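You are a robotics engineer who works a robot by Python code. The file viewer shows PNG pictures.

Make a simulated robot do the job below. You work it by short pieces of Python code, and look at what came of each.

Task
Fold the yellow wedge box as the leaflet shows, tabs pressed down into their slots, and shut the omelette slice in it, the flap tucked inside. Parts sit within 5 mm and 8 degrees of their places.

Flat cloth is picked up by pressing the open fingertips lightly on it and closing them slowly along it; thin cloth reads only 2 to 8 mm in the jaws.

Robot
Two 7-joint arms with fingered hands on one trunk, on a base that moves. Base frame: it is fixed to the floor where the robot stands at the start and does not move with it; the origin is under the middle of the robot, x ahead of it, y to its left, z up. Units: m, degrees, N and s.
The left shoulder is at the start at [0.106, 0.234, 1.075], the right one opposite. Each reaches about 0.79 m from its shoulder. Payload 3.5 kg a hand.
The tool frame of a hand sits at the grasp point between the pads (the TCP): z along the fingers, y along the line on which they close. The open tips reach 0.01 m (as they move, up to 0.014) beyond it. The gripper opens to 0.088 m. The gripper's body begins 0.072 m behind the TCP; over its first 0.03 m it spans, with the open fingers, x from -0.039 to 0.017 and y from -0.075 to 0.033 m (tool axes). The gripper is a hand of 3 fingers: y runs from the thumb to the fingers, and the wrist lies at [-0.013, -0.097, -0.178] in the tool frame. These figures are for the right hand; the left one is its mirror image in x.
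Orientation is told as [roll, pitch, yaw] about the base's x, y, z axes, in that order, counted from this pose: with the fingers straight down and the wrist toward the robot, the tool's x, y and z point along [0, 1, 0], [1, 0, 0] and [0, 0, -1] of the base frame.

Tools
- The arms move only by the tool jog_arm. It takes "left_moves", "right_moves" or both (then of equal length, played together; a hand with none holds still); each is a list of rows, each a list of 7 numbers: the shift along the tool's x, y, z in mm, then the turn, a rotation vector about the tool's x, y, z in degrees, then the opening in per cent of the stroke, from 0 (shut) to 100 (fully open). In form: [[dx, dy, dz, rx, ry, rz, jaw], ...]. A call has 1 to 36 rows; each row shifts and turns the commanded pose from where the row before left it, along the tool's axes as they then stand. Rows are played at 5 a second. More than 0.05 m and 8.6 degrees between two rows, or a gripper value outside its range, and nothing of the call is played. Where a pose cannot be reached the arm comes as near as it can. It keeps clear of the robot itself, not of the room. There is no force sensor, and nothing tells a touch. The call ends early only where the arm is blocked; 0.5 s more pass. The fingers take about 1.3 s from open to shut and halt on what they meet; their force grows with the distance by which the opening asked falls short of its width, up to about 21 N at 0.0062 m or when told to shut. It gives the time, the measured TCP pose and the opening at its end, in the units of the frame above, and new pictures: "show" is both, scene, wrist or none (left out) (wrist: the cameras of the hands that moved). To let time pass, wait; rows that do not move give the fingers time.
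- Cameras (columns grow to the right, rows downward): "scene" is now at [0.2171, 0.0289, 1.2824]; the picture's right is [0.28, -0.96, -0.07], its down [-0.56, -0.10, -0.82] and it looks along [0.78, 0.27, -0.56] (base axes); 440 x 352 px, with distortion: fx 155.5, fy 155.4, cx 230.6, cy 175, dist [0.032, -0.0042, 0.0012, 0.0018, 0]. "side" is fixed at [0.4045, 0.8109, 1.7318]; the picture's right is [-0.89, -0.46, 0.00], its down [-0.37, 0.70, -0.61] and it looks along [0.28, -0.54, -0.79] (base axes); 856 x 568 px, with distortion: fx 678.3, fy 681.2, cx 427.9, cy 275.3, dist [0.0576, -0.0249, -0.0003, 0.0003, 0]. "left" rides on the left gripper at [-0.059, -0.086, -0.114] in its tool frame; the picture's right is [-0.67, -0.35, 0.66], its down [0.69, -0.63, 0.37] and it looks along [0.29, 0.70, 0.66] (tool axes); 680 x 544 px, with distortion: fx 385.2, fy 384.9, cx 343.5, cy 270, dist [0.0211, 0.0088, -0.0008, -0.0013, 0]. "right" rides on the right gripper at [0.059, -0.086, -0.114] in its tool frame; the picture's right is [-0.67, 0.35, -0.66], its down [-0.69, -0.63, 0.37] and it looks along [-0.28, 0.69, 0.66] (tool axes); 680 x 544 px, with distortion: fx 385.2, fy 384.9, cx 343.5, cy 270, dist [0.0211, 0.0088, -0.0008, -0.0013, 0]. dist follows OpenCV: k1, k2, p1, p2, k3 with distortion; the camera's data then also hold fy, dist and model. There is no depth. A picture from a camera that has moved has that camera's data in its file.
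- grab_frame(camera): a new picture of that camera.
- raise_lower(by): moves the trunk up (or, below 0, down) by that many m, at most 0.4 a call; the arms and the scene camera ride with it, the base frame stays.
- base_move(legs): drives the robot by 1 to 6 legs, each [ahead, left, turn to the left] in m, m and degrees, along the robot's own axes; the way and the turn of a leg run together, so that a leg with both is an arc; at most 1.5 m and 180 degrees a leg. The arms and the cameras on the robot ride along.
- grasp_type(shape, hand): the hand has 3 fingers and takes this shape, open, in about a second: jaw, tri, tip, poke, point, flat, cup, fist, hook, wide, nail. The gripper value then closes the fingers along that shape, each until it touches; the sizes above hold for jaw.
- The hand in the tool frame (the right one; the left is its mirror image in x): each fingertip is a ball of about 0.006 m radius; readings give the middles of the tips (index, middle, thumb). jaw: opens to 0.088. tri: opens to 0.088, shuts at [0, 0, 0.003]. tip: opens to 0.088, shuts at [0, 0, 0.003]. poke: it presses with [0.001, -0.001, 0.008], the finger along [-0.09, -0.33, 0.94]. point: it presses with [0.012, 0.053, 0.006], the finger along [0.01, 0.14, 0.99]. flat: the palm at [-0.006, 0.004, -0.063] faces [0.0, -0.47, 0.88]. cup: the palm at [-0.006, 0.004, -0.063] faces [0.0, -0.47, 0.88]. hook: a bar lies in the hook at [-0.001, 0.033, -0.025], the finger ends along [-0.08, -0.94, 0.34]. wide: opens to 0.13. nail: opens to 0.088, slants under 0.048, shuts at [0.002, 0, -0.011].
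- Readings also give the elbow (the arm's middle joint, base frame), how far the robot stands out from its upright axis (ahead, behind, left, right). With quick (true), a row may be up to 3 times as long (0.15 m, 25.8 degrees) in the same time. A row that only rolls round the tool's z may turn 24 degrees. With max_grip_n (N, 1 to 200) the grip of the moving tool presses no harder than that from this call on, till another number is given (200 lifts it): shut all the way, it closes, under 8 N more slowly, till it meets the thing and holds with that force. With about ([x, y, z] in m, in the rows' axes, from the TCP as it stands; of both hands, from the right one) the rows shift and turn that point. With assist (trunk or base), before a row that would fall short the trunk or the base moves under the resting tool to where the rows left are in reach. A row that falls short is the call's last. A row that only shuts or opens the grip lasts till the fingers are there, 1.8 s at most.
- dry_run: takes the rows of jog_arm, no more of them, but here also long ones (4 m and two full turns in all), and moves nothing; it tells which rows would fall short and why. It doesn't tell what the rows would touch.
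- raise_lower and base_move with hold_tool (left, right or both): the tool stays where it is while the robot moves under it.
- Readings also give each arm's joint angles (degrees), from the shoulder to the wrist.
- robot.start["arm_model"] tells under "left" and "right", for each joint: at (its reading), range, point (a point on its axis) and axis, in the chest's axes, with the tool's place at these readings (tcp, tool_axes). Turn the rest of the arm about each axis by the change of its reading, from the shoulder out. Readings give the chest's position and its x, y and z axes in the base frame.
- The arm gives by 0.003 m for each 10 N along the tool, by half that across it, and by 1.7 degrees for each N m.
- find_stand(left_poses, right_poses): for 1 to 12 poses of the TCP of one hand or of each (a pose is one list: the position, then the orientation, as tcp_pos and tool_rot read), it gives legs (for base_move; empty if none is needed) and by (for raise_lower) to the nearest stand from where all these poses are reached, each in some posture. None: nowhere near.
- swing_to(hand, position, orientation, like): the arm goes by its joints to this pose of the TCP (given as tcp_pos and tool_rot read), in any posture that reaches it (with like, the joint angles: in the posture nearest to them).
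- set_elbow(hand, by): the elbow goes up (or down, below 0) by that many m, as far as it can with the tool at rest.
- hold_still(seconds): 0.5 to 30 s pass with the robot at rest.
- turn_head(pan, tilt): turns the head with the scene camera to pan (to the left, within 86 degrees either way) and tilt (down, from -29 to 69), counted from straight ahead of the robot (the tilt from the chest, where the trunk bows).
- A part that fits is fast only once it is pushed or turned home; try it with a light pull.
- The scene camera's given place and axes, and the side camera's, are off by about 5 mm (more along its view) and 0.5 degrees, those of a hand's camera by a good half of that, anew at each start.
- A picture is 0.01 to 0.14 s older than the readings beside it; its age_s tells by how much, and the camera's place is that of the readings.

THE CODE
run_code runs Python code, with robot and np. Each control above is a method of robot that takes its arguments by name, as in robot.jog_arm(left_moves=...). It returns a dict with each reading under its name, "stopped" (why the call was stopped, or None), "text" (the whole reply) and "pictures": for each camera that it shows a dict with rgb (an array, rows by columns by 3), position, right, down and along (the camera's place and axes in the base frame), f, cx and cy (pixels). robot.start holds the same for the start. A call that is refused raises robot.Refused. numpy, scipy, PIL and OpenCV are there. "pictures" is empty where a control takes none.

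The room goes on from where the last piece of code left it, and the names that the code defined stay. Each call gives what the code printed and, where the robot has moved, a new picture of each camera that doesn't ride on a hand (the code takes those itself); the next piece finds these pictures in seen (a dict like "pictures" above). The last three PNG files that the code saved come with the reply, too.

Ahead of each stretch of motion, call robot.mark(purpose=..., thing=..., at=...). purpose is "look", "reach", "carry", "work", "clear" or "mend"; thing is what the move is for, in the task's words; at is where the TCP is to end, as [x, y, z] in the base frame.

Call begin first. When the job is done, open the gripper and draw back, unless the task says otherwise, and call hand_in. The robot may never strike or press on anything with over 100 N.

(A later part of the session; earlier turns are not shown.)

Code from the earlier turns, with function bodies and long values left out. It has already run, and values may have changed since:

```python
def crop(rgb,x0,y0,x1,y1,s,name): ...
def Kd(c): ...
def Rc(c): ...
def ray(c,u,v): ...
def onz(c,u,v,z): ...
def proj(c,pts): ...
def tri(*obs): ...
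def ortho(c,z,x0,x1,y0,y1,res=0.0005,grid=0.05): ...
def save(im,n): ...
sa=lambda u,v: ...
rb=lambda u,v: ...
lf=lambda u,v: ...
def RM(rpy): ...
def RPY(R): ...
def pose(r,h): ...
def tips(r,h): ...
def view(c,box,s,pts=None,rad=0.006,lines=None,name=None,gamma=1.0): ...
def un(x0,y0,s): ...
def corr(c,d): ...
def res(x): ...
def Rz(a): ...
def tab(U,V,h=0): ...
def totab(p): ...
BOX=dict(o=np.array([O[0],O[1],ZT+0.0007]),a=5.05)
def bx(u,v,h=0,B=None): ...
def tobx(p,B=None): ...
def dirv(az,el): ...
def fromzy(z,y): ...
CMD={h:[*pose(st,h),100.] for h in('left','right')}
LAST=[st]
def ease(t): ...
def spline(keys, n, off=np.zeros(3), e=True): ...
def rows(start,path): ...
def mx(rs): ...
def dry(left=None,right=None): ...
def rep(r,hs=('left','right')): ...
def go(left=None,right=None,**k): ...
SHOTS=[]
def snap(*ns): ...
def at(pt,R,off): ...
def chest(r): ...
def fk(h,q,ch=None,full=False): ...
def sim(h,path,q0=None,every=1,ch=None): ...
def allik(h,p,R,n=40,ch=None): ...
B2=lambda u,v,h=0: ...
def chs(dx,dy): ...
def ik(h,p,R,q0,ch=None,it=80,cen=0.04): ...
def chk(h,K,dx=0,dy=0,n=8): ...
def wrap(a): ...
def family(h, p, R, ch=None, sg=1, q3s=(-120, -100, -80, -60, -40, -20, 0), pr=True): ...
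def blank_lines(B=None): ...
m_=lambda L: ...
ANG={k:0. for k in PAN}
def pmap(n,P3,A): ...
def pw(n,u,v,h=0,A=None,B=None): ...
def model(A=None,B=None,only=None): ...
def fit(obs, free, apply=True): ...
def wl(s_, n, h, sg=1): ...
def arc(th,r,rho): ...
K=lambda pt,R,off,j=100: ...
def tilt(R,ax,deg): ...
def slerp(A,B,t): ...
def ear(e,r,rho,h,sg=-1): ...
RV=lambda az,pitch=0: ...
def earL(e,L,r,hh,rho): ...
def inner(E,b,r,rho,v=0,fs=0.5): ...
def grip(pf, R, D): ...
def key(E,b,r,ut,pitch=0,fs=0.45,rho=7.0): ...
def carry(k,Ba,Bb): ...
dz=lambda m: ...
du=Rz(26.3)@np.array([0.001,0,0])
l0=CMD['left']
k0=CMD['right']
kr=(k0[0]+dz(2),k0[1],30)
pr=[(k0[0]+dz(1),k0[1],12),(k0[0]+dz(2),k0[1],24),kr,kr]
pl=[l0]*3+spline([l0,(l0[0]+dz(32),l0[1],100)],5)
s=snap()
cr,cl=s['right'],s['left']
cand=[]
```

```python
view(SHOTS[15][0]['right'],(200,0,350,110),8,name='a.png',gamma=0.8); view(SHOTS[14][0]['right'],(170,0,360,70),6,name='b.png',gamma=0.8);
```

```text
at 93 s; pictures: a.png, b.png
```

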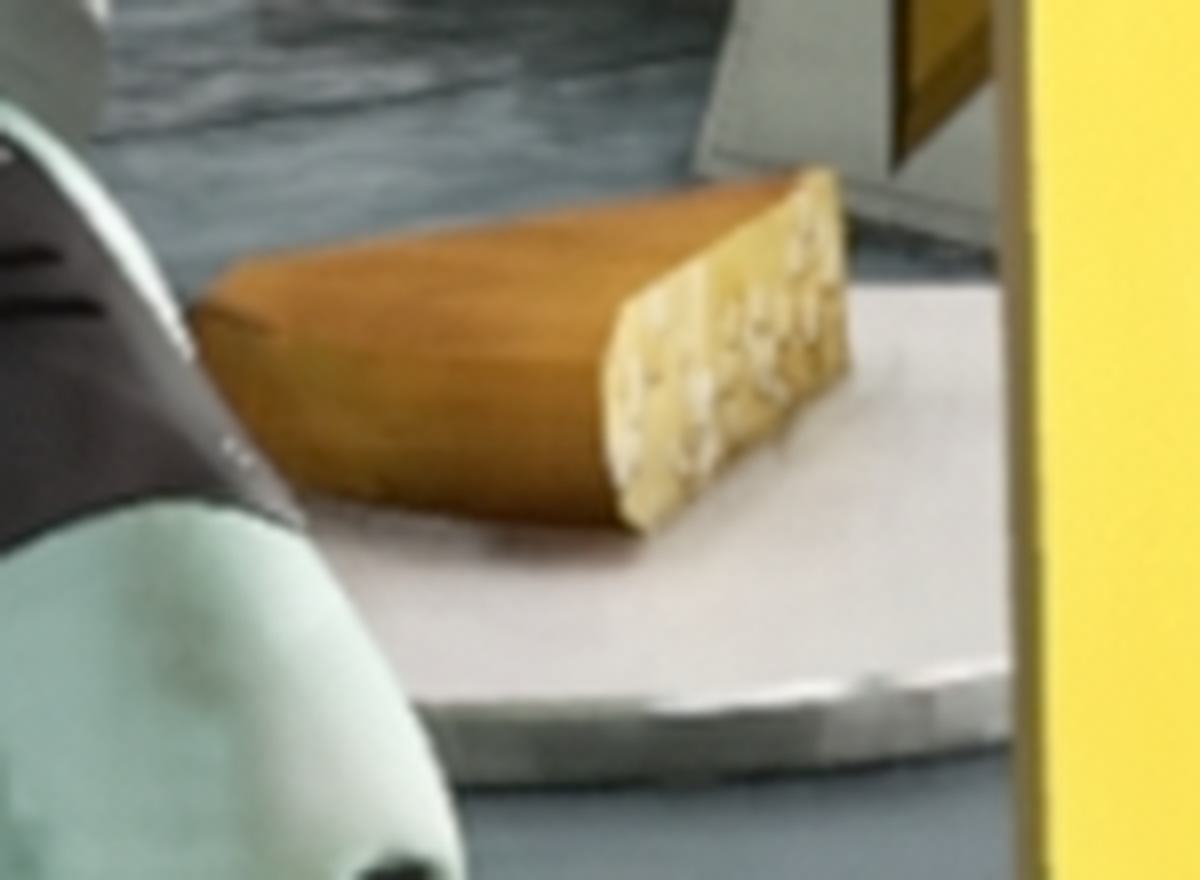

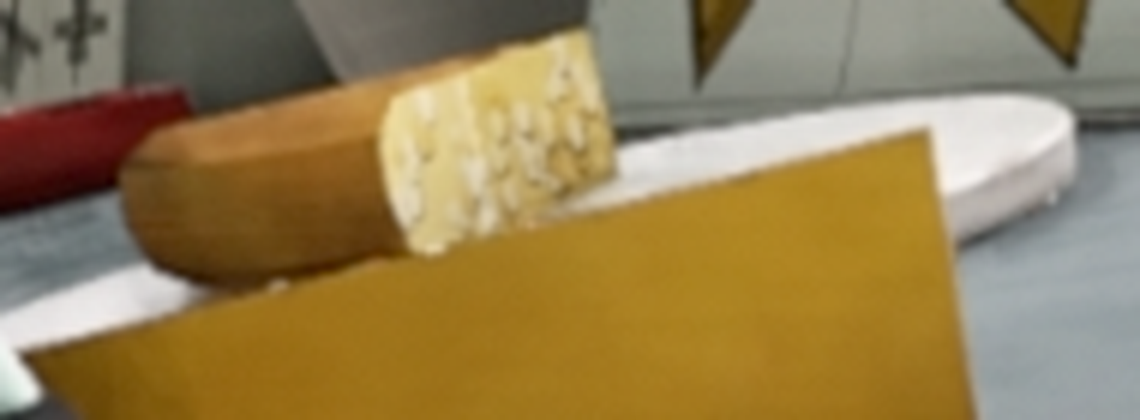

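```python
sS=un(310,330,8); sL=un(250,250,8); sR=un(200,0,8); sR2=un(170,0,6)
cS=s['side']; cL=SHOTS[0][0]['left']; cR=SHOTS[15][0]['right']; cR2=SHOTS[14][0]['right']
SL={}
for nm,o in dict(apexTop=[(cS,*sS(197,410)),(cL,*sL(188,262)),(cR,*sR(836,168)),(cR2,*sR2(589,27))],apexBot=[(cS,*sS(214,505)),(cR,*sR(852,370)),(cR2,*sR2(620,175))],
  rightTop=[(cS,*sS(865,207)),(cL,*sL(690,240)),(cR,*sR(628,300)),(cR2,*sR2(392,98))],rightMid=[(cS,*sS(935,212)),(cL,*sL(765,282)),(cR,*sR(602,372)),(cR2,*sR2(378,150))],
  leftMid=[(cS,*sS(916,775)),(cR,*sR(187,325)),(cR2,*sR2(118,178))]).items():
    p,e=tri(*o); SL[nm]=p; print(nm,p,e)
print('rb',onz(cR,*sR(645,535),SL['apexBot'][2]),'lb',onz(cS,*sS(875,800),SL['apexBot'][2]),'lt',onz(cS,*sS(830,700),SL['apexTop'][2]))
for k in('rightMid','leftMid'):
    d=SL['apexTop']-SL[k]; print(k,np.linalg.norm(d[:2]),np.degrees(np.arctan2(d[1],d[0])))
# box
ga=un(250,150,4); gb=un(100,80,2.5); gs=un(480,120,5)
ANG.update(E=90,S=85,I=95,L=89,R=89,eL=114,eR=114,lid=0)
fit([(cl,ga(795,742),'E',(-2,80.3)),(cr,gb(58,342),'E',(-2,80.3)),(cr,gb(150,147),'E',(-55.2,80.3)),(cr,gb(1022,932),'E',(-55.2,-80.3)),(cr,gb(162,120),'L',(21.2,129.7)),(cl,ga(588,652),'L',(21.2,129.7)),(cl,ga(290,782),'L',((21.2,129.7),(196.2,51.8))),
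(cS,gs(88,602),'floor',(175,3.8)),(cS,gs(92,520),'L',(196.2,51.8)),(cS,gs(468,85),'lid',(138.1,-226.9)),(cS,gs(372,107),'flap',(171.6,-216.6)),(cS,gs(610,790),'floor',(0,81.8)),(cr,gb(1027,905),'R',(21.8,-130))],['x','y','a','L','R','E','lid'])
view(cS,(480,120,660,300),5,lines=model(),name='c.png',gamma=0.6);
```

```text
apexTop [0.7436 0.4482 0.8499] [0.0011, 0.0027, 0.0018, 0.0013]
apexBot [0.7437 0.4504 0.8149] [0.0, 0.0002, 0.0002]
rightTop [0.6527 0.3508 0.8476] [0.0049, 0.0094, 0.0052, 0.003]
rightMid [0.6424 0.3436 0.8392] [0.0037, 0.0099, 0.0052, 0.0029]
leftMid [0.5999 0.4484 0.8417] [0.0039, 0.0022, 0.0018]
rb [0.6525 0.3551 0.8149] lb [0.6061 0.4463 0.8149] lt [0.6142 0.4474 0.8499]
rightMid 0.1455629008466836 45.95278438282514
leftMid 0.1436683696373445 -0.06729121039958123
res [ 1.8 -1.2  2.6 -2.  -0.3  0.7 -0.  -0.9 -0.9 -0.9 -0.5 -1.5 -0.8 -0.6  0.7  1.1 -2.4  0.6 -0.3  1.1 -1.2 -1.3  0.3 -0.   0.1]
box [ 0.4955 -0.0216  0.801 ] table [ 37.2 137.2   0.5] a 25.3 {'L': 89.6, 'R': 90.7, 'eL': 114.0, 'eR': 114.0, 'lid': -3.6, 'flap': 0.0, 'E': 87.5, 'S': 85.0, 'I': 95.0}
at 93 s; pictures: c.png
```

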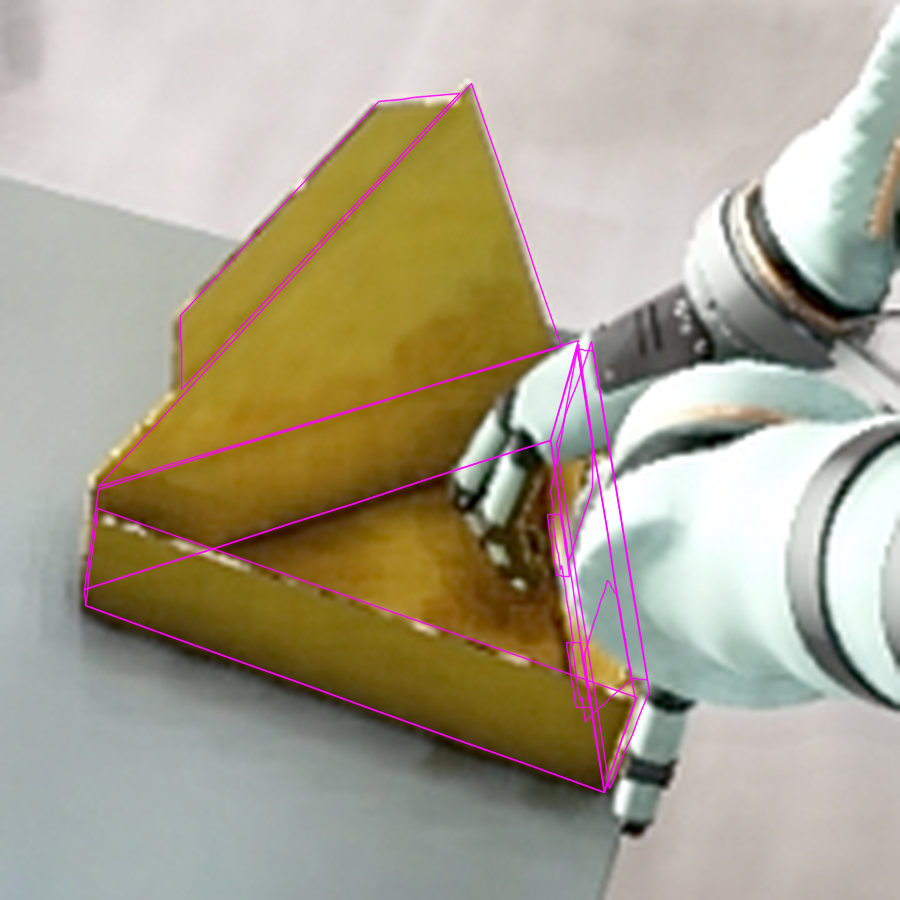

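```python
a_=BOX['a']; k0=CMD['right']; l0=CMD['left']
PARK=(bx(-90,-80,112),RV(15),60)
pr=spline([k0,(k0[0]+dz(48),k0[1],34),(bx(-30,-20,98),RV(4),45),PARK],10)
pl=spline([l0,(l0[0]+[0.01,0.05,0.035],l0[1],100)],6)
AX=23.0; APEX=np.array([0.7436,0.449,0.85])
pg=APEX-0.088*dirv(AX,0); pg[2]=0.844
print(robot.find_stand(left_poses=[[*map(float,pg),0,0,AX-90],[*map(float,bx(65,0,30)),0,0,a_-90]])['text'])
d=dry(left=pl,right=pr)
if 'every row' in d['text']:
    robot.mark(purpose='clear',thing='end wall of the wedge box',at=[float(v) for v in PARK[0]])
    r=go(left=pl,right=pr)
    s=snap(); view(s['right'],(0,0,680,544),1.5,lines=model(),name='a.png',gamma=0.7); view(s['left'],(0,0,680,544),1.5,lines=model(),name='b.png',gamma=0.7)
```

```text
legs: [[0.225, 0.075, 0.0]]
by: 0.0
{'left_moves': (10, (np.float64(13.3), np.float64(0.0))), 'right_moves': (10, (np.float64(21.8), np.float64(4.4)))}
every row is in reach
left fingertips at the last pose, as now bent (base frame): [[0.488, 0.073, 0.914], [0.501, 0.078, 0.913], [0.454, 0.167, 0.915]]
right fingertips at the last pose, as now bent (base frame): [[0.459, -0.115, 0.91], [0.468, -0.126, 0.91], [0.433, -0.144, 0.911]]
t 96.0 stopped None
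left tcp [0.4751 0.1203 0.915 ] rot [0.2, 0.0, -68.0] err mm [-0.8 -0.8  0.7] deg [ 0.1 -0.2 -0. ] open 0.0875
   tips tool [[-4.8, 49.5, 1.9], [9.4, 49.8, 3.1], [-1.7, -49.9, 1.3]] box [[34.5, 87.9, 112.1], [48.7, 86.7, 110.9], [43.3, 186.9, 112.7]]
   q [137.6, 56.2, -137.3, 97.0, -16.7, 31.0, 108.9] elbow [0.2378, 0.3459, 1.2499]
right tcp [ 0.4479 -0.1314  0.9132] rot [-0.1, 0.1, 40.0] err mm [-0.5  1.   0.2] deg [-0.1  0.  -0.3] open 0.0514
   tips tool [[5.0, 32.0, 2.8], [-9.1, 31.1, 2.4], [-0.4, -33.4, 1.9]] box [[-60.3, -66.0, 109.3], [-57.6, -79.9, 109.8], [-122.2, -87.8, 110.4]]
   q [55.2, 26.9, -6.5, 113.5, 95.8, -133.7, 53.8] elbow [0.2327, -0.3271, 0.8794]
at 96 s; pictures: scene, side, a.png, b.png
```

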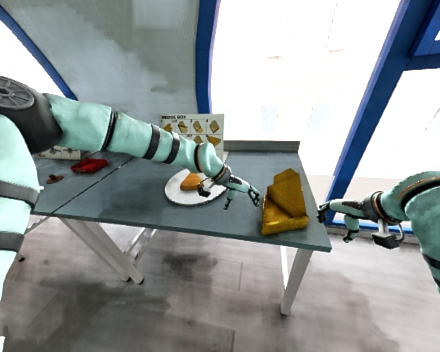

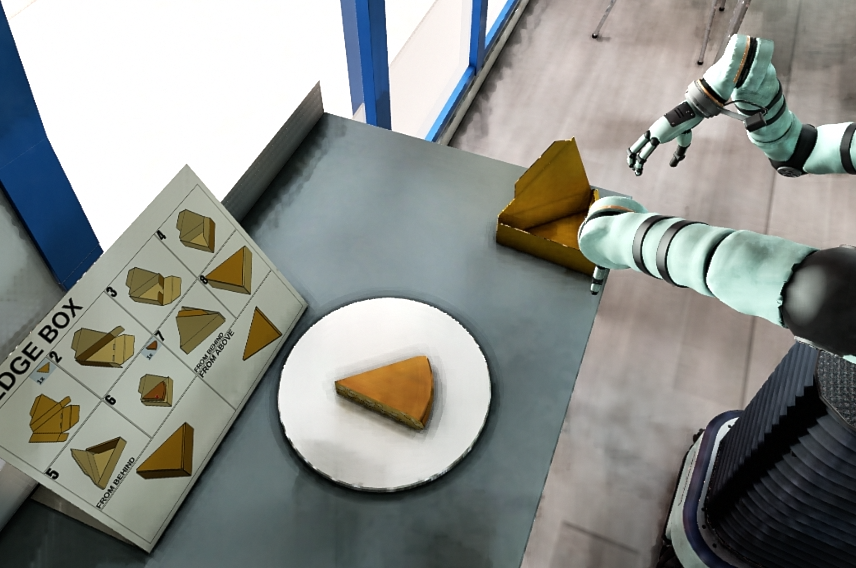

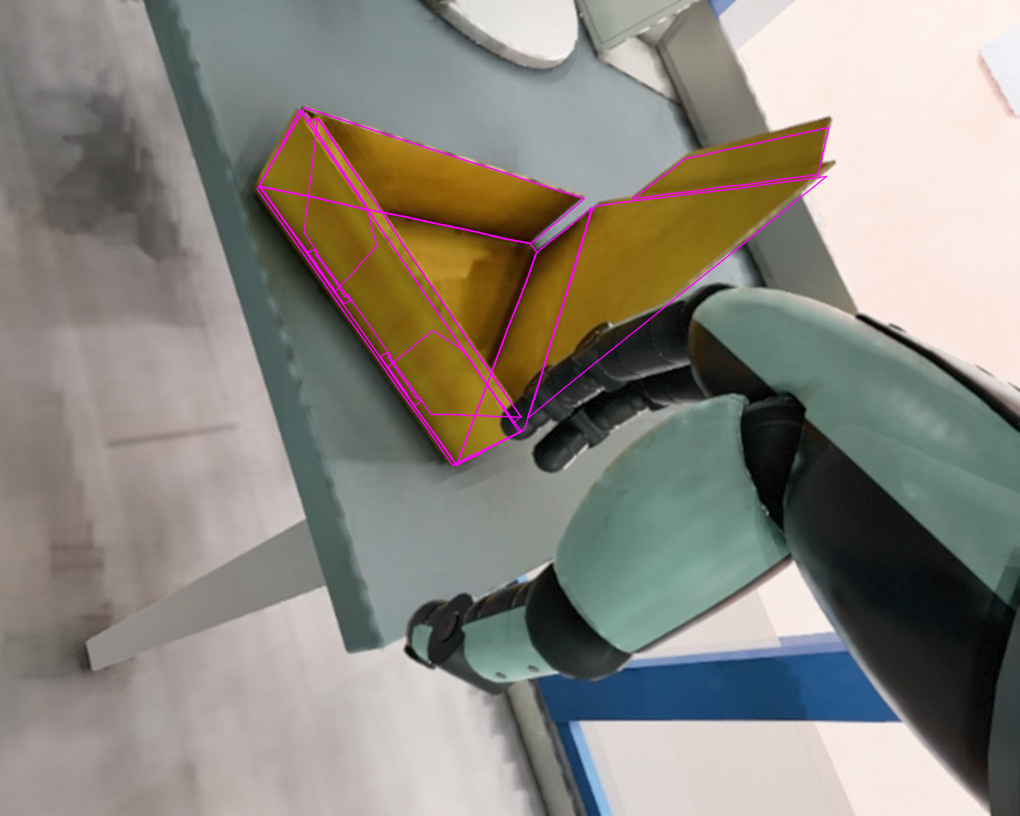

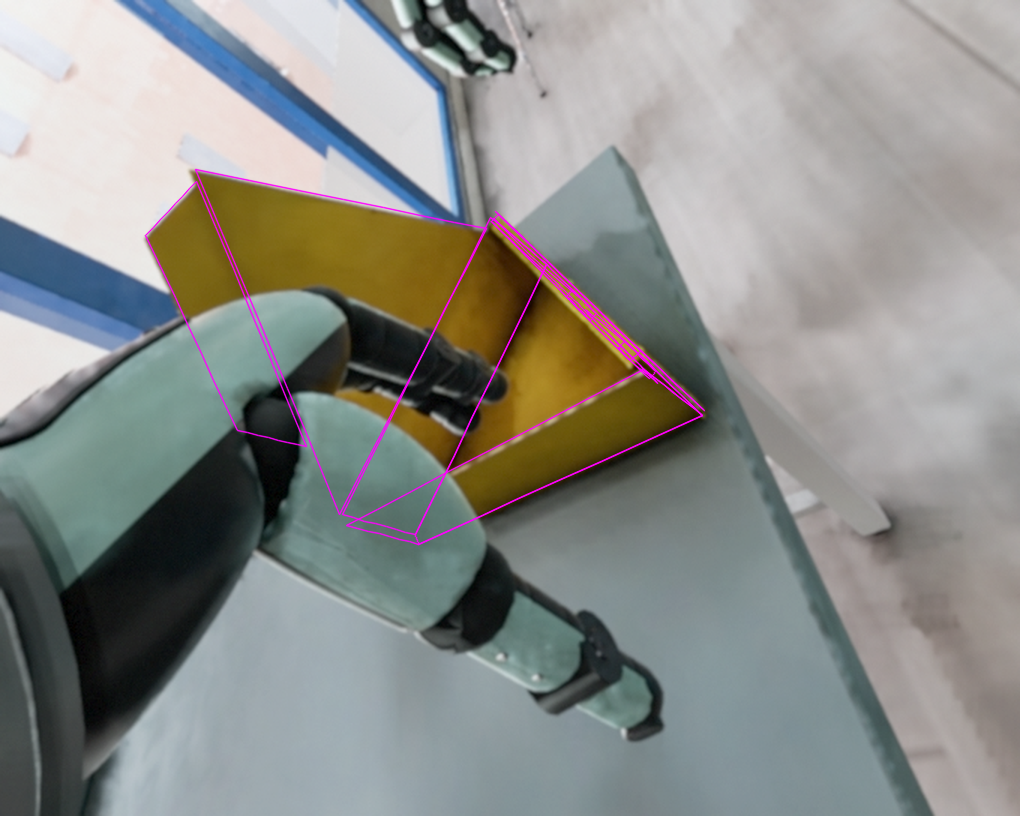

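```python
S=snap()
for k,c in S.items(): print(k,c['rgb'].shape,np.round(c['position'],3))
view(S['side'],(0,0,856,568),1.5,name='a.png')
view(S['left'],(0,0,680,544),1.5,name='b.png')
view(S['right'],(0,0,680,544),1.5,name='c.png')
print(BOX,ANG,APEX,AX,pg)
print(CMD)
```

```text
left (544, 680, 3) [0.386 0.181 1.028]
right (544, 680, 3) [ 0.343 -0.143  1.026]
side (568, 856, 3) [0.405 0.815 1.732]
scene (352, 440, 3) [0.128 0.028 1.281]
{'o': array([ 0.4955, -0.0216,  0.801 ]), 'a': np.float64(25.30164898997492)} {'floor': 0.0, 'L': np.float64(89.60202656220056), 'R': np.float64(90.66536219883987), 'eL': 114, 'eR': 114, 'lid': np.float64(-3.606997596394322), 'flap': 0.0, 'E': np.float64(87.49680172388906), 'S': 85, 'I': 95} [0.7436 0.449  0.85  ] 23.0 [0.6626 0.4146 0.844 ]
{'left': [array([0.4759, 0.1211, 0.9143]), array([[ 0.9272,  0.3746,  0.    ],
       [ 0.3746, -0.9272,  0.    ],
       [ 0.    ,  0.    , -1.    ]]), 100.0], 'right': [array([ 0.4484, -0.1324,  0.913 ]), array([[-0.6468,  0.7626,  0.    ],
       [ 0.7626,  0.6468,  0.    ],
       [ 0.    ,  0.    , -1.    ]]), 60.0]}
at 96 s; pictures: a.png, b.png, c.png
```

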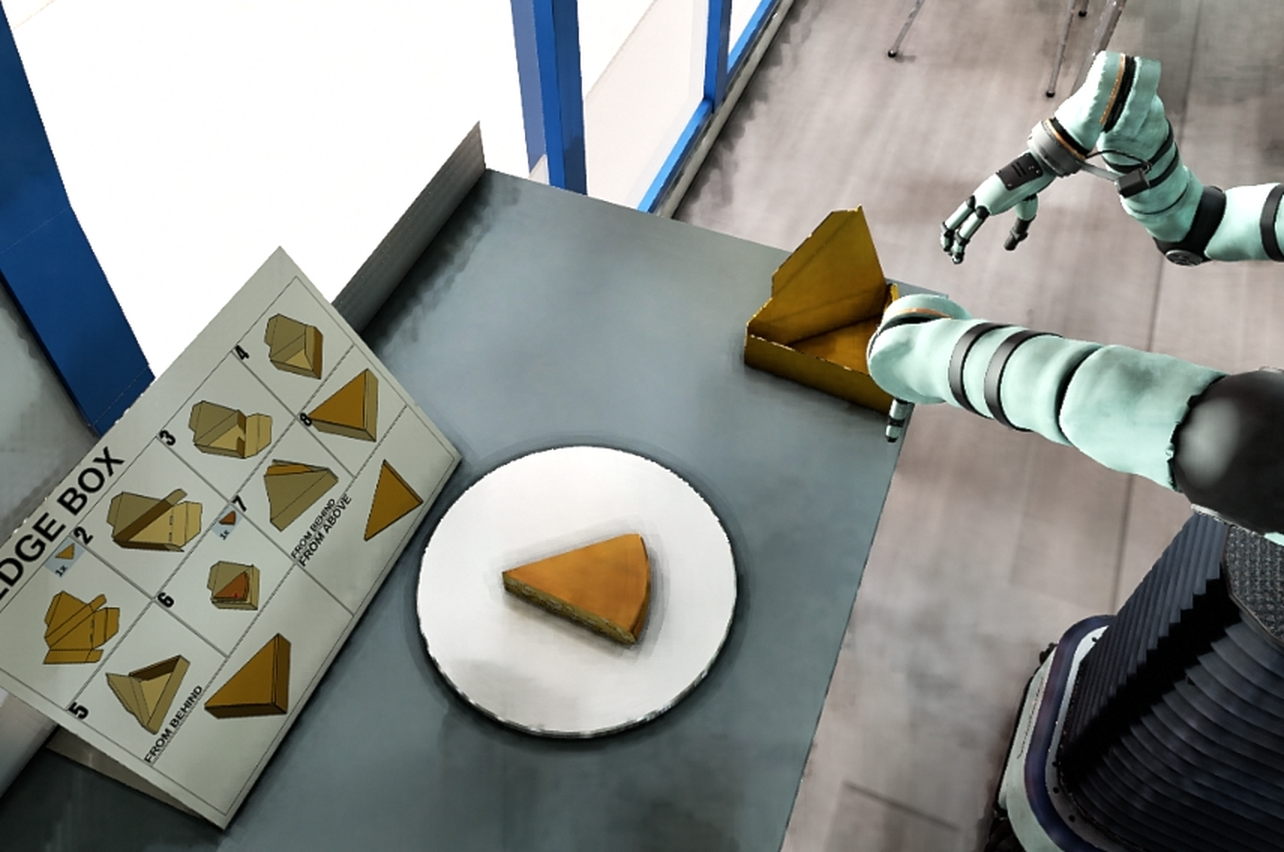

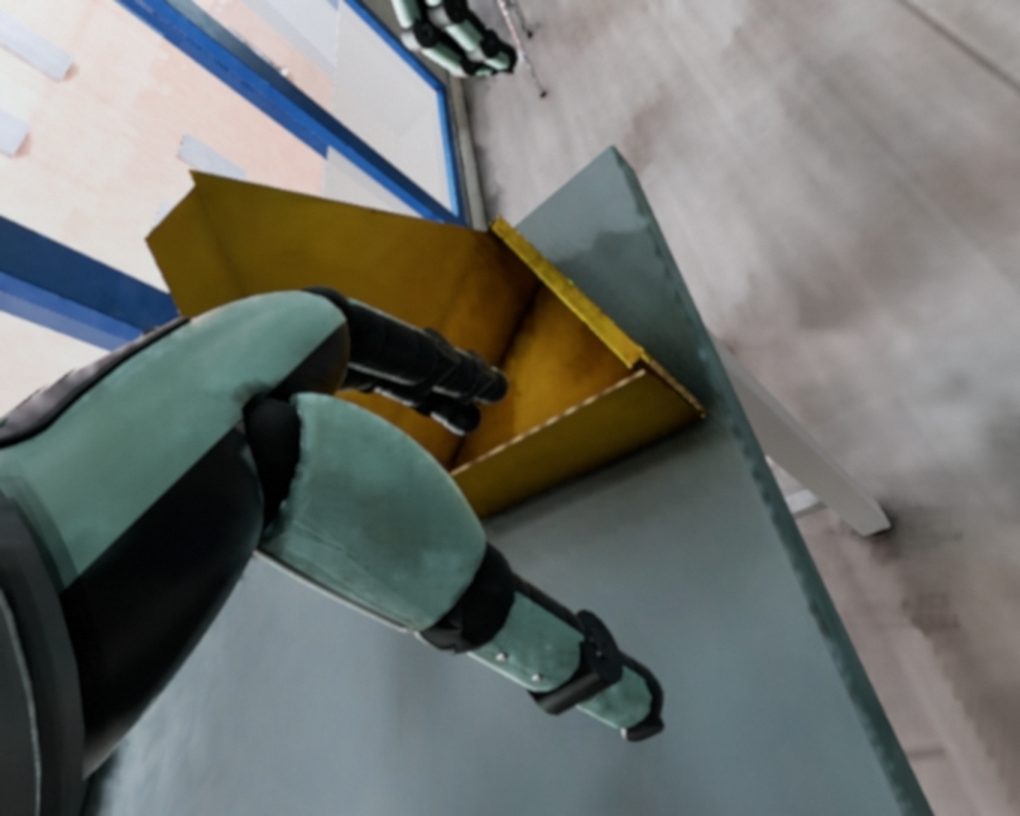

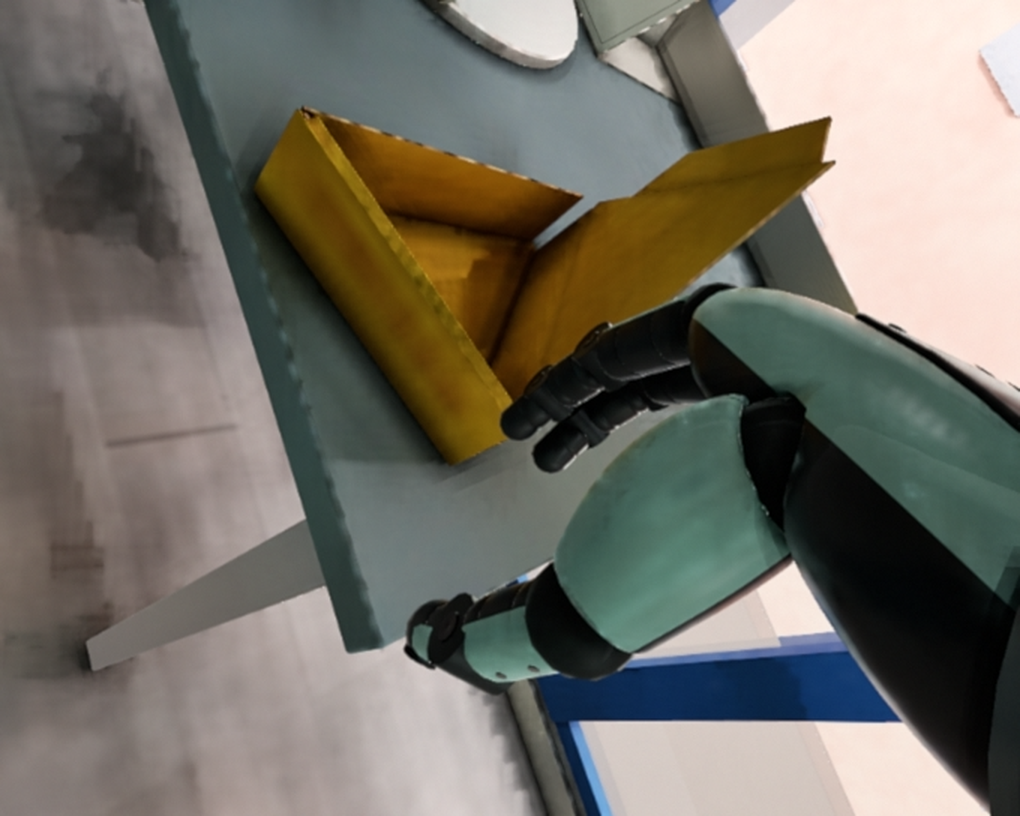

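```python
a_=BOX['a']
Rg=RM([0,0,AX-90]); Rp=RM([0,0,a_-90])
pp=bx(153-88,0,30.5)
c0,C0=chest(LAST[-1])
print('pp',pp, 'lid pts',pw('lid',27.9,-126.5),pw('lid',138.1,-226.9),pw('lid',197.5,-54.5))
qL=LAST[-1]['left_joint angles']; qR=LAST[-1]['right_joint angles']
for leg in [(0.093,0.13),(0.13,0.12),(0.16,0.10),(0.18,0.12),(0.225,0.075)]:
    ch=(c0+np.array([*leg,0]),C0); print('leg',leg)
    q=qL
    for nm,p,R in[('ride',CMD['left'][0]+np.array([*leg,0]),CMD['left'][1]),('above',pg+dz(50),Rg),('grasp',pg,Rg),('lift',pg+dz(60),Rg),('over',pp+dz(70),Rp),('place',pp,Rp),('flap',bx(70,50,120),Rp)]:
        q,e=ik('left',p,R,q,ch); Ps=fk('left',q,ch,True)[2]; print('  ',nm,q.round(0),round(e,4),'elbow',Ps[3].round(2))
    q,e=ik('right',CMD['right'][0],CMD['right'][1],qR,ch); print('   right hold',q.round(0),round(e,4))
print(robot.find_stand(left_poses=[[*map(float,pg),0,0,AX-90],[*map(float,pp),0,0,a_-90]])['text'])
view(S['scene'],(0,0,440,352),3,name='a.png')
```

```text
pp [0.5543 0.0062 0.8315] lid pts [ 0.5348 -0.0896  0.8532] [ 0.579  -0.0488  0.9896] [0.6549 0.0501 0.8565]
leg (0.093, 0.13)
   ride [ 131.   59. -128.   96.  -32.   34.  120.] 0.0 elbow [0.34 0.5  1.23]
   above [ 108.   62. -112.   56.  -41.   68.   87.] 0.0 elbow [0.36 0.53 1.14]
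   grasp [  98.   60. -101.   54.  -48.   66.   89.] 0.0 elbow [0.36 0.53 1.1 ]
   lift [102.  63. -96.  56. -56.  73.  92.] 0.0 elbow [0.35 0.54 1.12]
   over [ 128.   26. -112.   78.  -62.   30.  171.] 0.0 elbow [0.39 0.33 1.19]
   place [ 128.   17. -126.   76.  -35.   16.  157.] 0.0 elbow [0.39 0.29 1.18]
   flap [ 142.   29. -130.   90.  -21.   19.  146.] 0.0 elbow [0.35 0.33 1.26]
   right hold [  32.   54.    9.  129.  113. -117.   44.] 0.0
leg (0.13, 0.12)
   ride [ 131.   59. -128.   96.  -32.   34.  120.] 0.0 elbow [0.38 0.49 1.23]
   above [ 110.   71. -112.   70.  -44.   62.   92.] 0.0 elbow [0.36 0.55 1.15]
   grasp [  99.   69. -102.   69.  -49.   59.   94.] 0.0 elbow [0.37 0.56 1.11]
   lift [102.  72. -96.  70. -57.  67.  98.] 0.0 elbow [0.36 0.56 1.13]
   over [ 139.   24. -125.   90.  -40.   16.  168.] 0.0 elbow [0.4  0.3  1.24]
   place [ 135.   17. -132.   88.  -10.    6.  144.] 0.0 elbow [0.41 0.27 1.21]
   flap [ 148.   29. -134.  101.   -0.   11.  133.] 0.0 elbow [0.37 0.32 1.29]
   right hold [  28.   55.   12.  138.  115. -118.   49.] 0.0
leg (0.16, 0.1)
   ride [ 131.   59. -128.   96.  -32.   34.  120.] 0.0 elbow [0.41 0.47 1.23]
   above [ 111.   78. -113.   78.  -45.   60.   93.] 0.0 elbow [0.37 0.55 1.16]
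   grasp [  98.   76. -102.   77.  -50.   57.   94.] 0.0 elbow [0.37 0.56 1.12]
   lift [101.  79. -96.  78. -58.  66.  99.] 0.0 elbow [0.36 0.57 1.14]
   over [ 145.   26. -129.  100.  -36.    9.  171.] 0.0001 elbow [0.41 0.28 1.27]
   place [ 138.   20. -133.   98.   -1.   -2.  140.] 0.0 elbow [0.43 0.26 1.23]
   flap [ 152.   32. -136.  110.    9.    6.  127.] 0.0 elbow [0.39 0.31 1.3 ]
   right hold [ 13. 106.   4. 144. 100. -52.  38.] 0.0002
leg (0.18, 0.12)
   ride [ 131.   59. -128.   96.  -32.   34.  120.] 0.0 elbow [0.43 0.49 1.23]
   above [ 113.   80. -113.   87.  -47.   55.  100.] 0.0 elbow [0.37 0.58 1.17]
   grasp [ 100.   79. -103.   86.  -52.   52.  101.] 0.0 elbow [0.38 0.59 1.13]
   lift [103.  82. -96.  87. -59.  61. 105.] 0.0 elbow [0.37 0.59 1.14]
   over [ 148.   22. -130.  101.  -29.    5.  171.] 0.0 elbow [0.42 0.28 1.28]
   place [ 140.   16. -132.  100.    6.   -4.  138.] 0.0 elbow [0.44 0.26 1.23]
   flap [ 154.   29. -134.  112.   17.    3.  124.] 0.0 elbow [0.4  0.31 1.31]
   right hold [-34. 101.  49. 144. 102. -53.  32.] 0.0
leg (0.225, 0.075)
   ride [ 131.   59. -128.   96.  -32.   34.  120.] 0.0 elbow [0.47 0.44 1.23]
   above [ 115.   91. -117.   94.  -49.   57.   96.] 0.0 elbow [0.37 0.57 1.17]
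   grasp [  98.   89. -104.   93.  -51.   53.   96.] 0.0 elbow [0.38 0.57 1.14]
   lift [100.  93. -95.  94. -59.  63. 101.] 0.0 elbow [0.36 0.58 1.15]
   over [ 155.   26. -135.  117.  -23.   -5.  171.] 0.0 elbow [0.44 0.25 1.31]
   place [ 141.   24. -131.  116.   13.  -16.  132.] 0.0 elbow [0.49 0.25 1.25]
   flap [ 156.   38. -134.  127.   27.   -5.  114.] 0.0 elbow [0.43 0.31 1.32]
   right hold [-64. 110.  79. 143. 103. -50.  37.] 0.0455
legs: [[0.15, 0.075, 0.0]]
by: -0.1
at 96 s; pictures: scene, side, a.png
```

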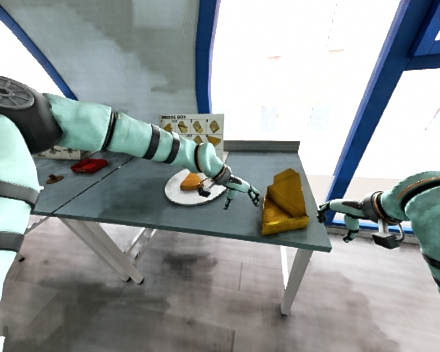

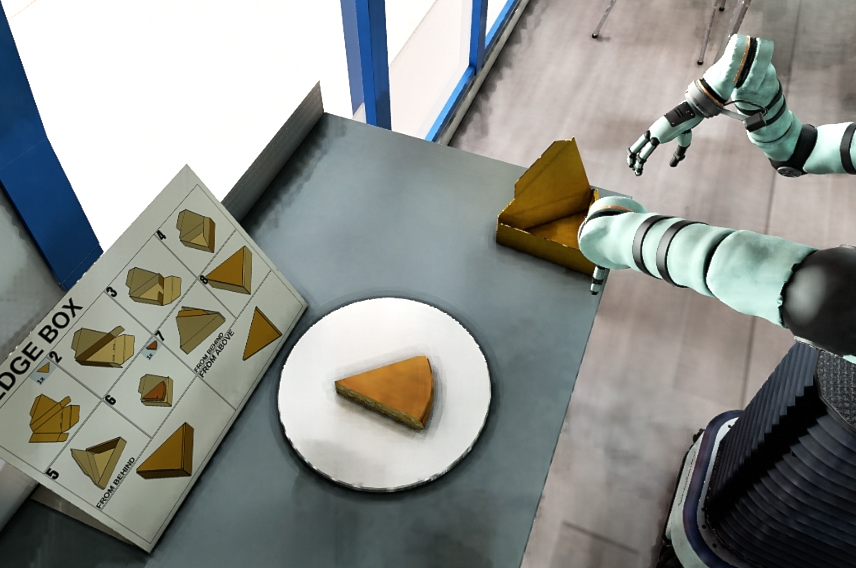

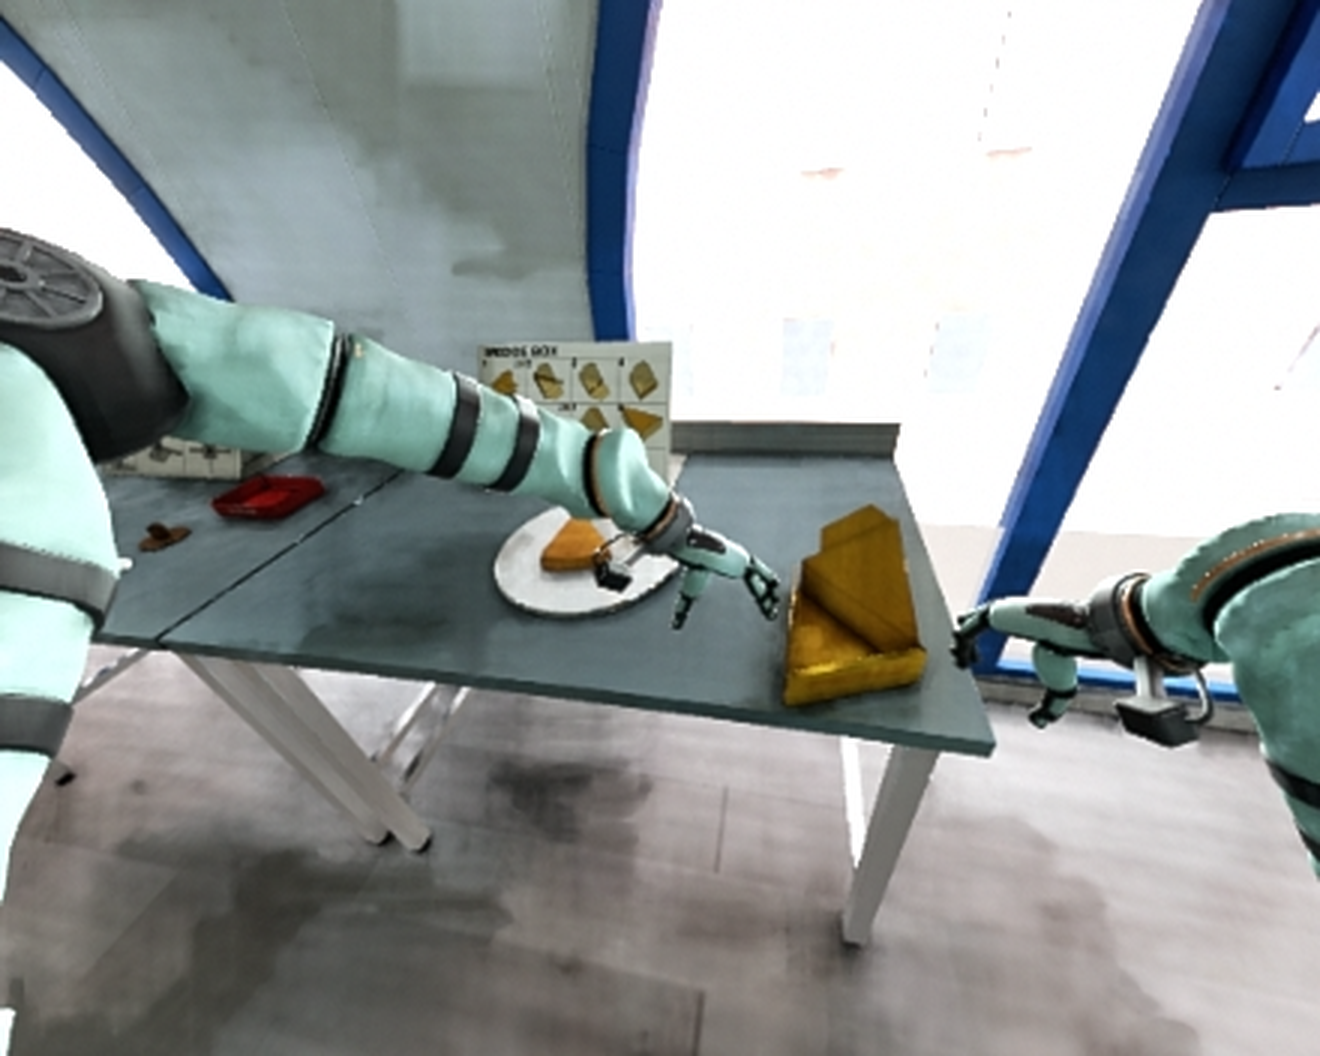

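```python
robot.mark(purpose='reach',thing='omelette slice',at=[0.578,0.245,0.915])
r=robot.base_move(legs=[[0.103,0.125,0]],hold_tool='right')
LAST.append(r); print(r['text'])
for h in('left','right'): CMD[h]=[*pose(r,h),CMD[h][2]]
S=snap()
view(S['left'],(0,0,680,544),1.5,name='a.png')
view(S['right'],(0,0,680,544),1.5,lines=model(),name='b.png')
```

```text
time: 100.0
left_tcp_pos: [0.5766, 0.2452, 0.9149]
left_tool_rot: [0.3, 0.0, -68.1]
left_opening: 0.0875
left_shape: jaw
left_fingertips: [[-0.0048, 0.0495, 0.0019], [0.0094, 0.0498, 0.0031], [-0.0017, -0.0499, 0.0013]]
left_joint angles: [137.4, 56.2, -137.3, 96.9, -16.6, 31.0, 108.9]
left_elbow: [0.3443, 0.4686, 1.2493]
right_tcp_pos: [0.4473, -0.1336, 0.9125]
right_tool_rot: [-0.1, 0.1, 39.9]
right_opening: 0.0514
right_shape: jaw
right_fingertips: [[0.005, 0.032, 0.0028], [-0.0091, 0.0311, 0.0024], [-0.0004, -0.0334, 0.0019]]
right_joint angles: [33.3, 45.3, 13.7, 133.0, 118.4, -133.1, 53.1]
right_elbow: [0.2312, -0.3162, 0.8704]
trunk travel left (down, up): [-0.15, 0.304]
robot x, y, heading: [0.013, 0.1254, -0.1]
stands out: [0.603, 0.253, 0.42, 0.517]
chest position: [0.0604, 0.1238, 1.0674]
chest axes: [[0.9696, 0.0, -0.2447], [0.0002, 1.0, 0.0007], [0.2447, -0.0007, 0.9696]]
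head pan, tilt: [17.0, 20.7]
at 100 s; pictures: scene, side, a.png, b.png
```

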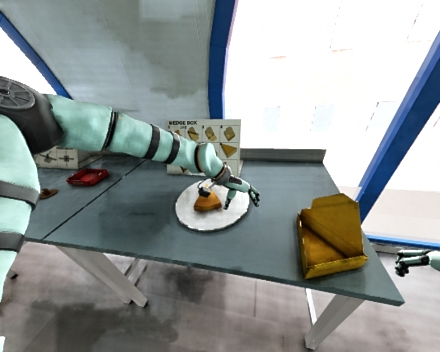

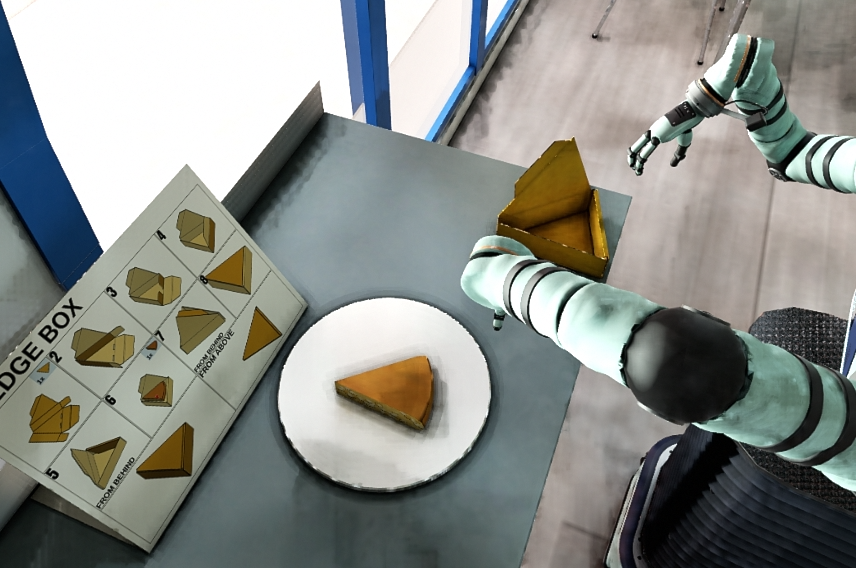

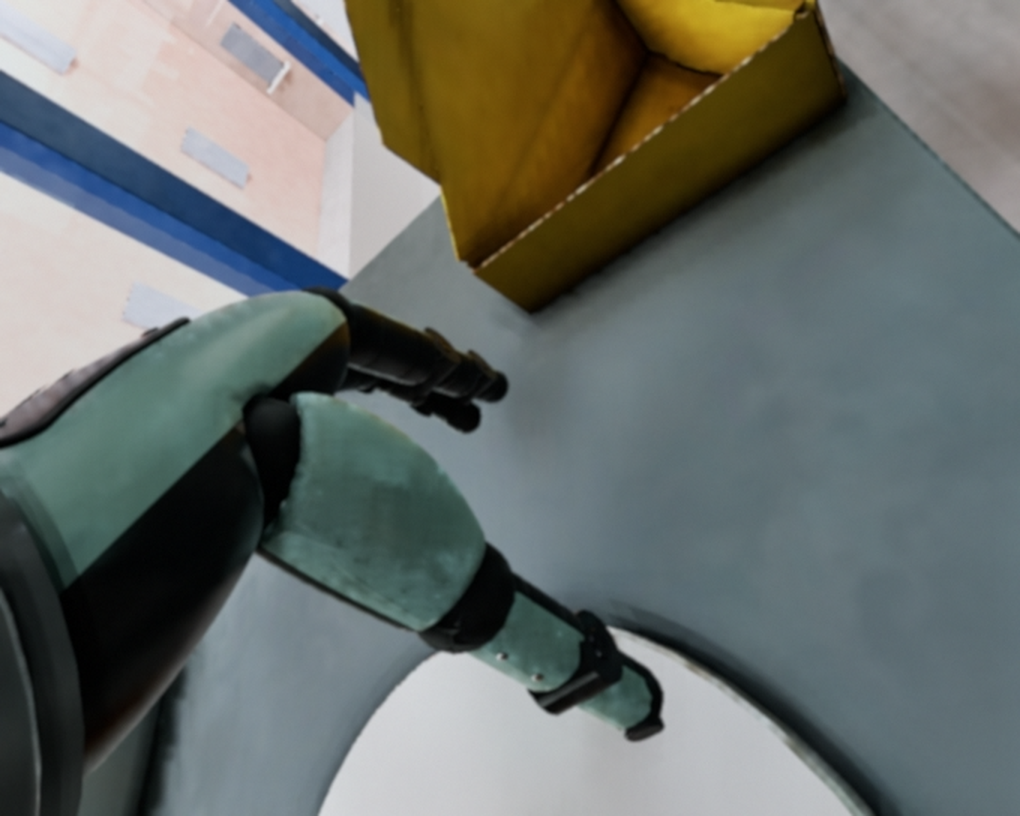

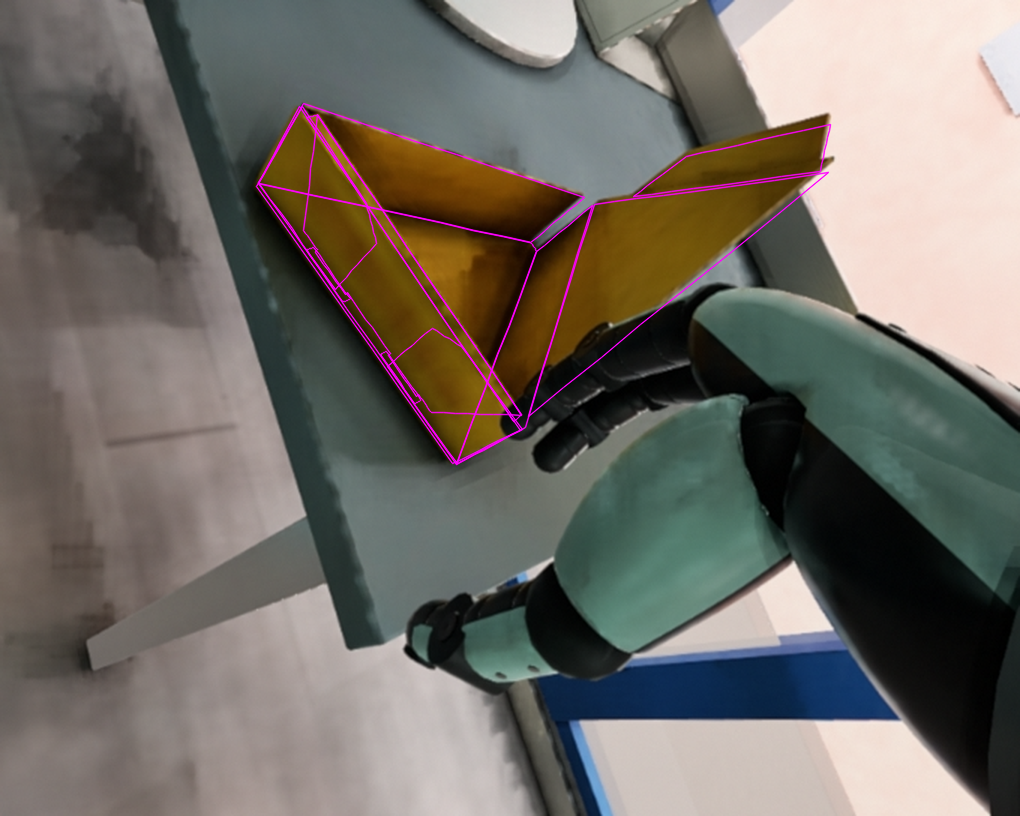

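```python
k0=tuple(CMD['left'])
p1=spline([k0,(np.array([0.648,0.385,0.905]),Rg,100),(pg+dz(32),Rg,100)],9)
allp=p1+[(pg,Rg,100),(pg+dz(40),Rg,100)]+spline([(pg+dz(40),Rg,100),(np.array([0.61,0.25,0.915]),Rg,100),(pp+dz(75),Rp,100)],14)+[(pp+dz(35),Rp,100),(pp,Rp,100)]
d=dry(left=allp)
```

```text
{'left_moves': (27, (np.float64(40.0), np.float64(0.4)))}
every row is in reach
left fingertips at the last pose, as now bent (base frame): [[0.572, -0.041, 0.83], [0.585, -0.035, 0.829], [0.533, 0.051, 0.831]]
at 100 s; pictures: scene, side
```

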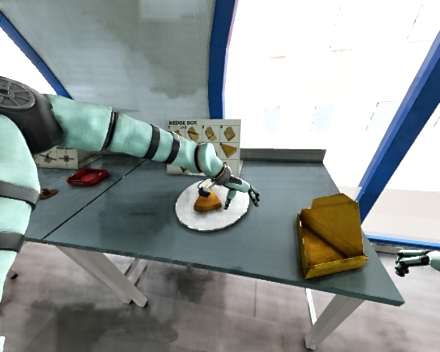

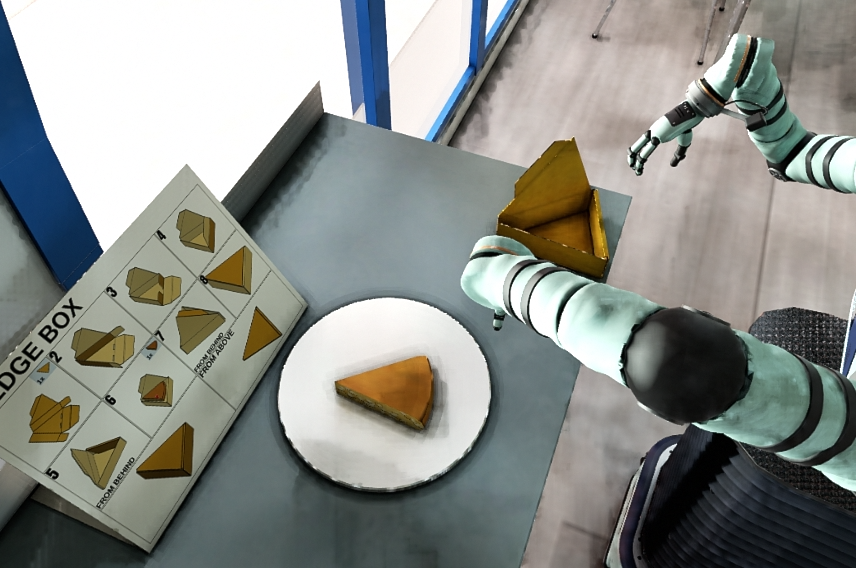

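```python
S0=S
robot.mark(purpose='reach',thing='omelette slice',at=[float(v) for v in pg])
r=go(left=p1)
S=snap()
def slice_lines(apex,ax,R=0.145,half=22.7,H=0.035):
    top=[apex]+[apex-R*dirv(ax+t,0) for t in np.linspace(-half,half,9)]+[apex]
    bot=[p-np.array([0,0,H]) for p in top]
    return [top,bot,[top[0],bot[0]],[top[1],bot[1]],[top[-2],bot[-2]]]
view(S['left'],(0,0,680,544),2,lines=slice_lines(APEX,AX),pts=list(tips(r,'left')),name='a.png')
view(S0['side'],(310,330,460,450),8,lines=slice_lines(APEX,AX),name='b.png')
view(S['left'],(200,200,620,544),3,name='c.png')
```

```text
t 102.2 stopped None
left tcp [0.6642 0.4155 0.8759] rot [-0.3, -0.2, -67.2] err mm [ 1.6  0.9 -0.1] deg [-0.3  0.2 -0.2] open 0.0875
   tips tool [[-4.8, 49.5, 1.9], [9.4, 49.8, 3.1], [-1.7, -49.9, 1.3]] box [[332.3, 273.8, 73.2], [346.5, 272.9, 71.9], [339.7, 373.0, 73.4]]
   q [112.2, 62.2, -122.8, 59.8, -29.9, 63.5, 82.8] elbow [0.3623, 0.5263, 1.1499]
right tcp [ 0.4473 -0.134   0.913 ] rot [-0.2, 0.1, 39.9] err mm [ 0.  -0.4  0.5] deg [-0.1 -0.1  0. ] open 0.0514
   tips tool [[5.0, 32.0, 2.8], [-9.1, 31.1, 2.4], [-0.4, -33.4, 1.9]] box [[-62.0, -68.1, 109.1], [-59.3, -82.0, 109.6], [-123.9, -89.8, 110.2]]
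   q [33.4, 45.5, 13.7, 133.1, 118.6, -133.1, 53.2] elbow [0.2338, -0.3163, 0.875]
at 102 s; pictures: scene, side, a.png, b.png, c.png
```

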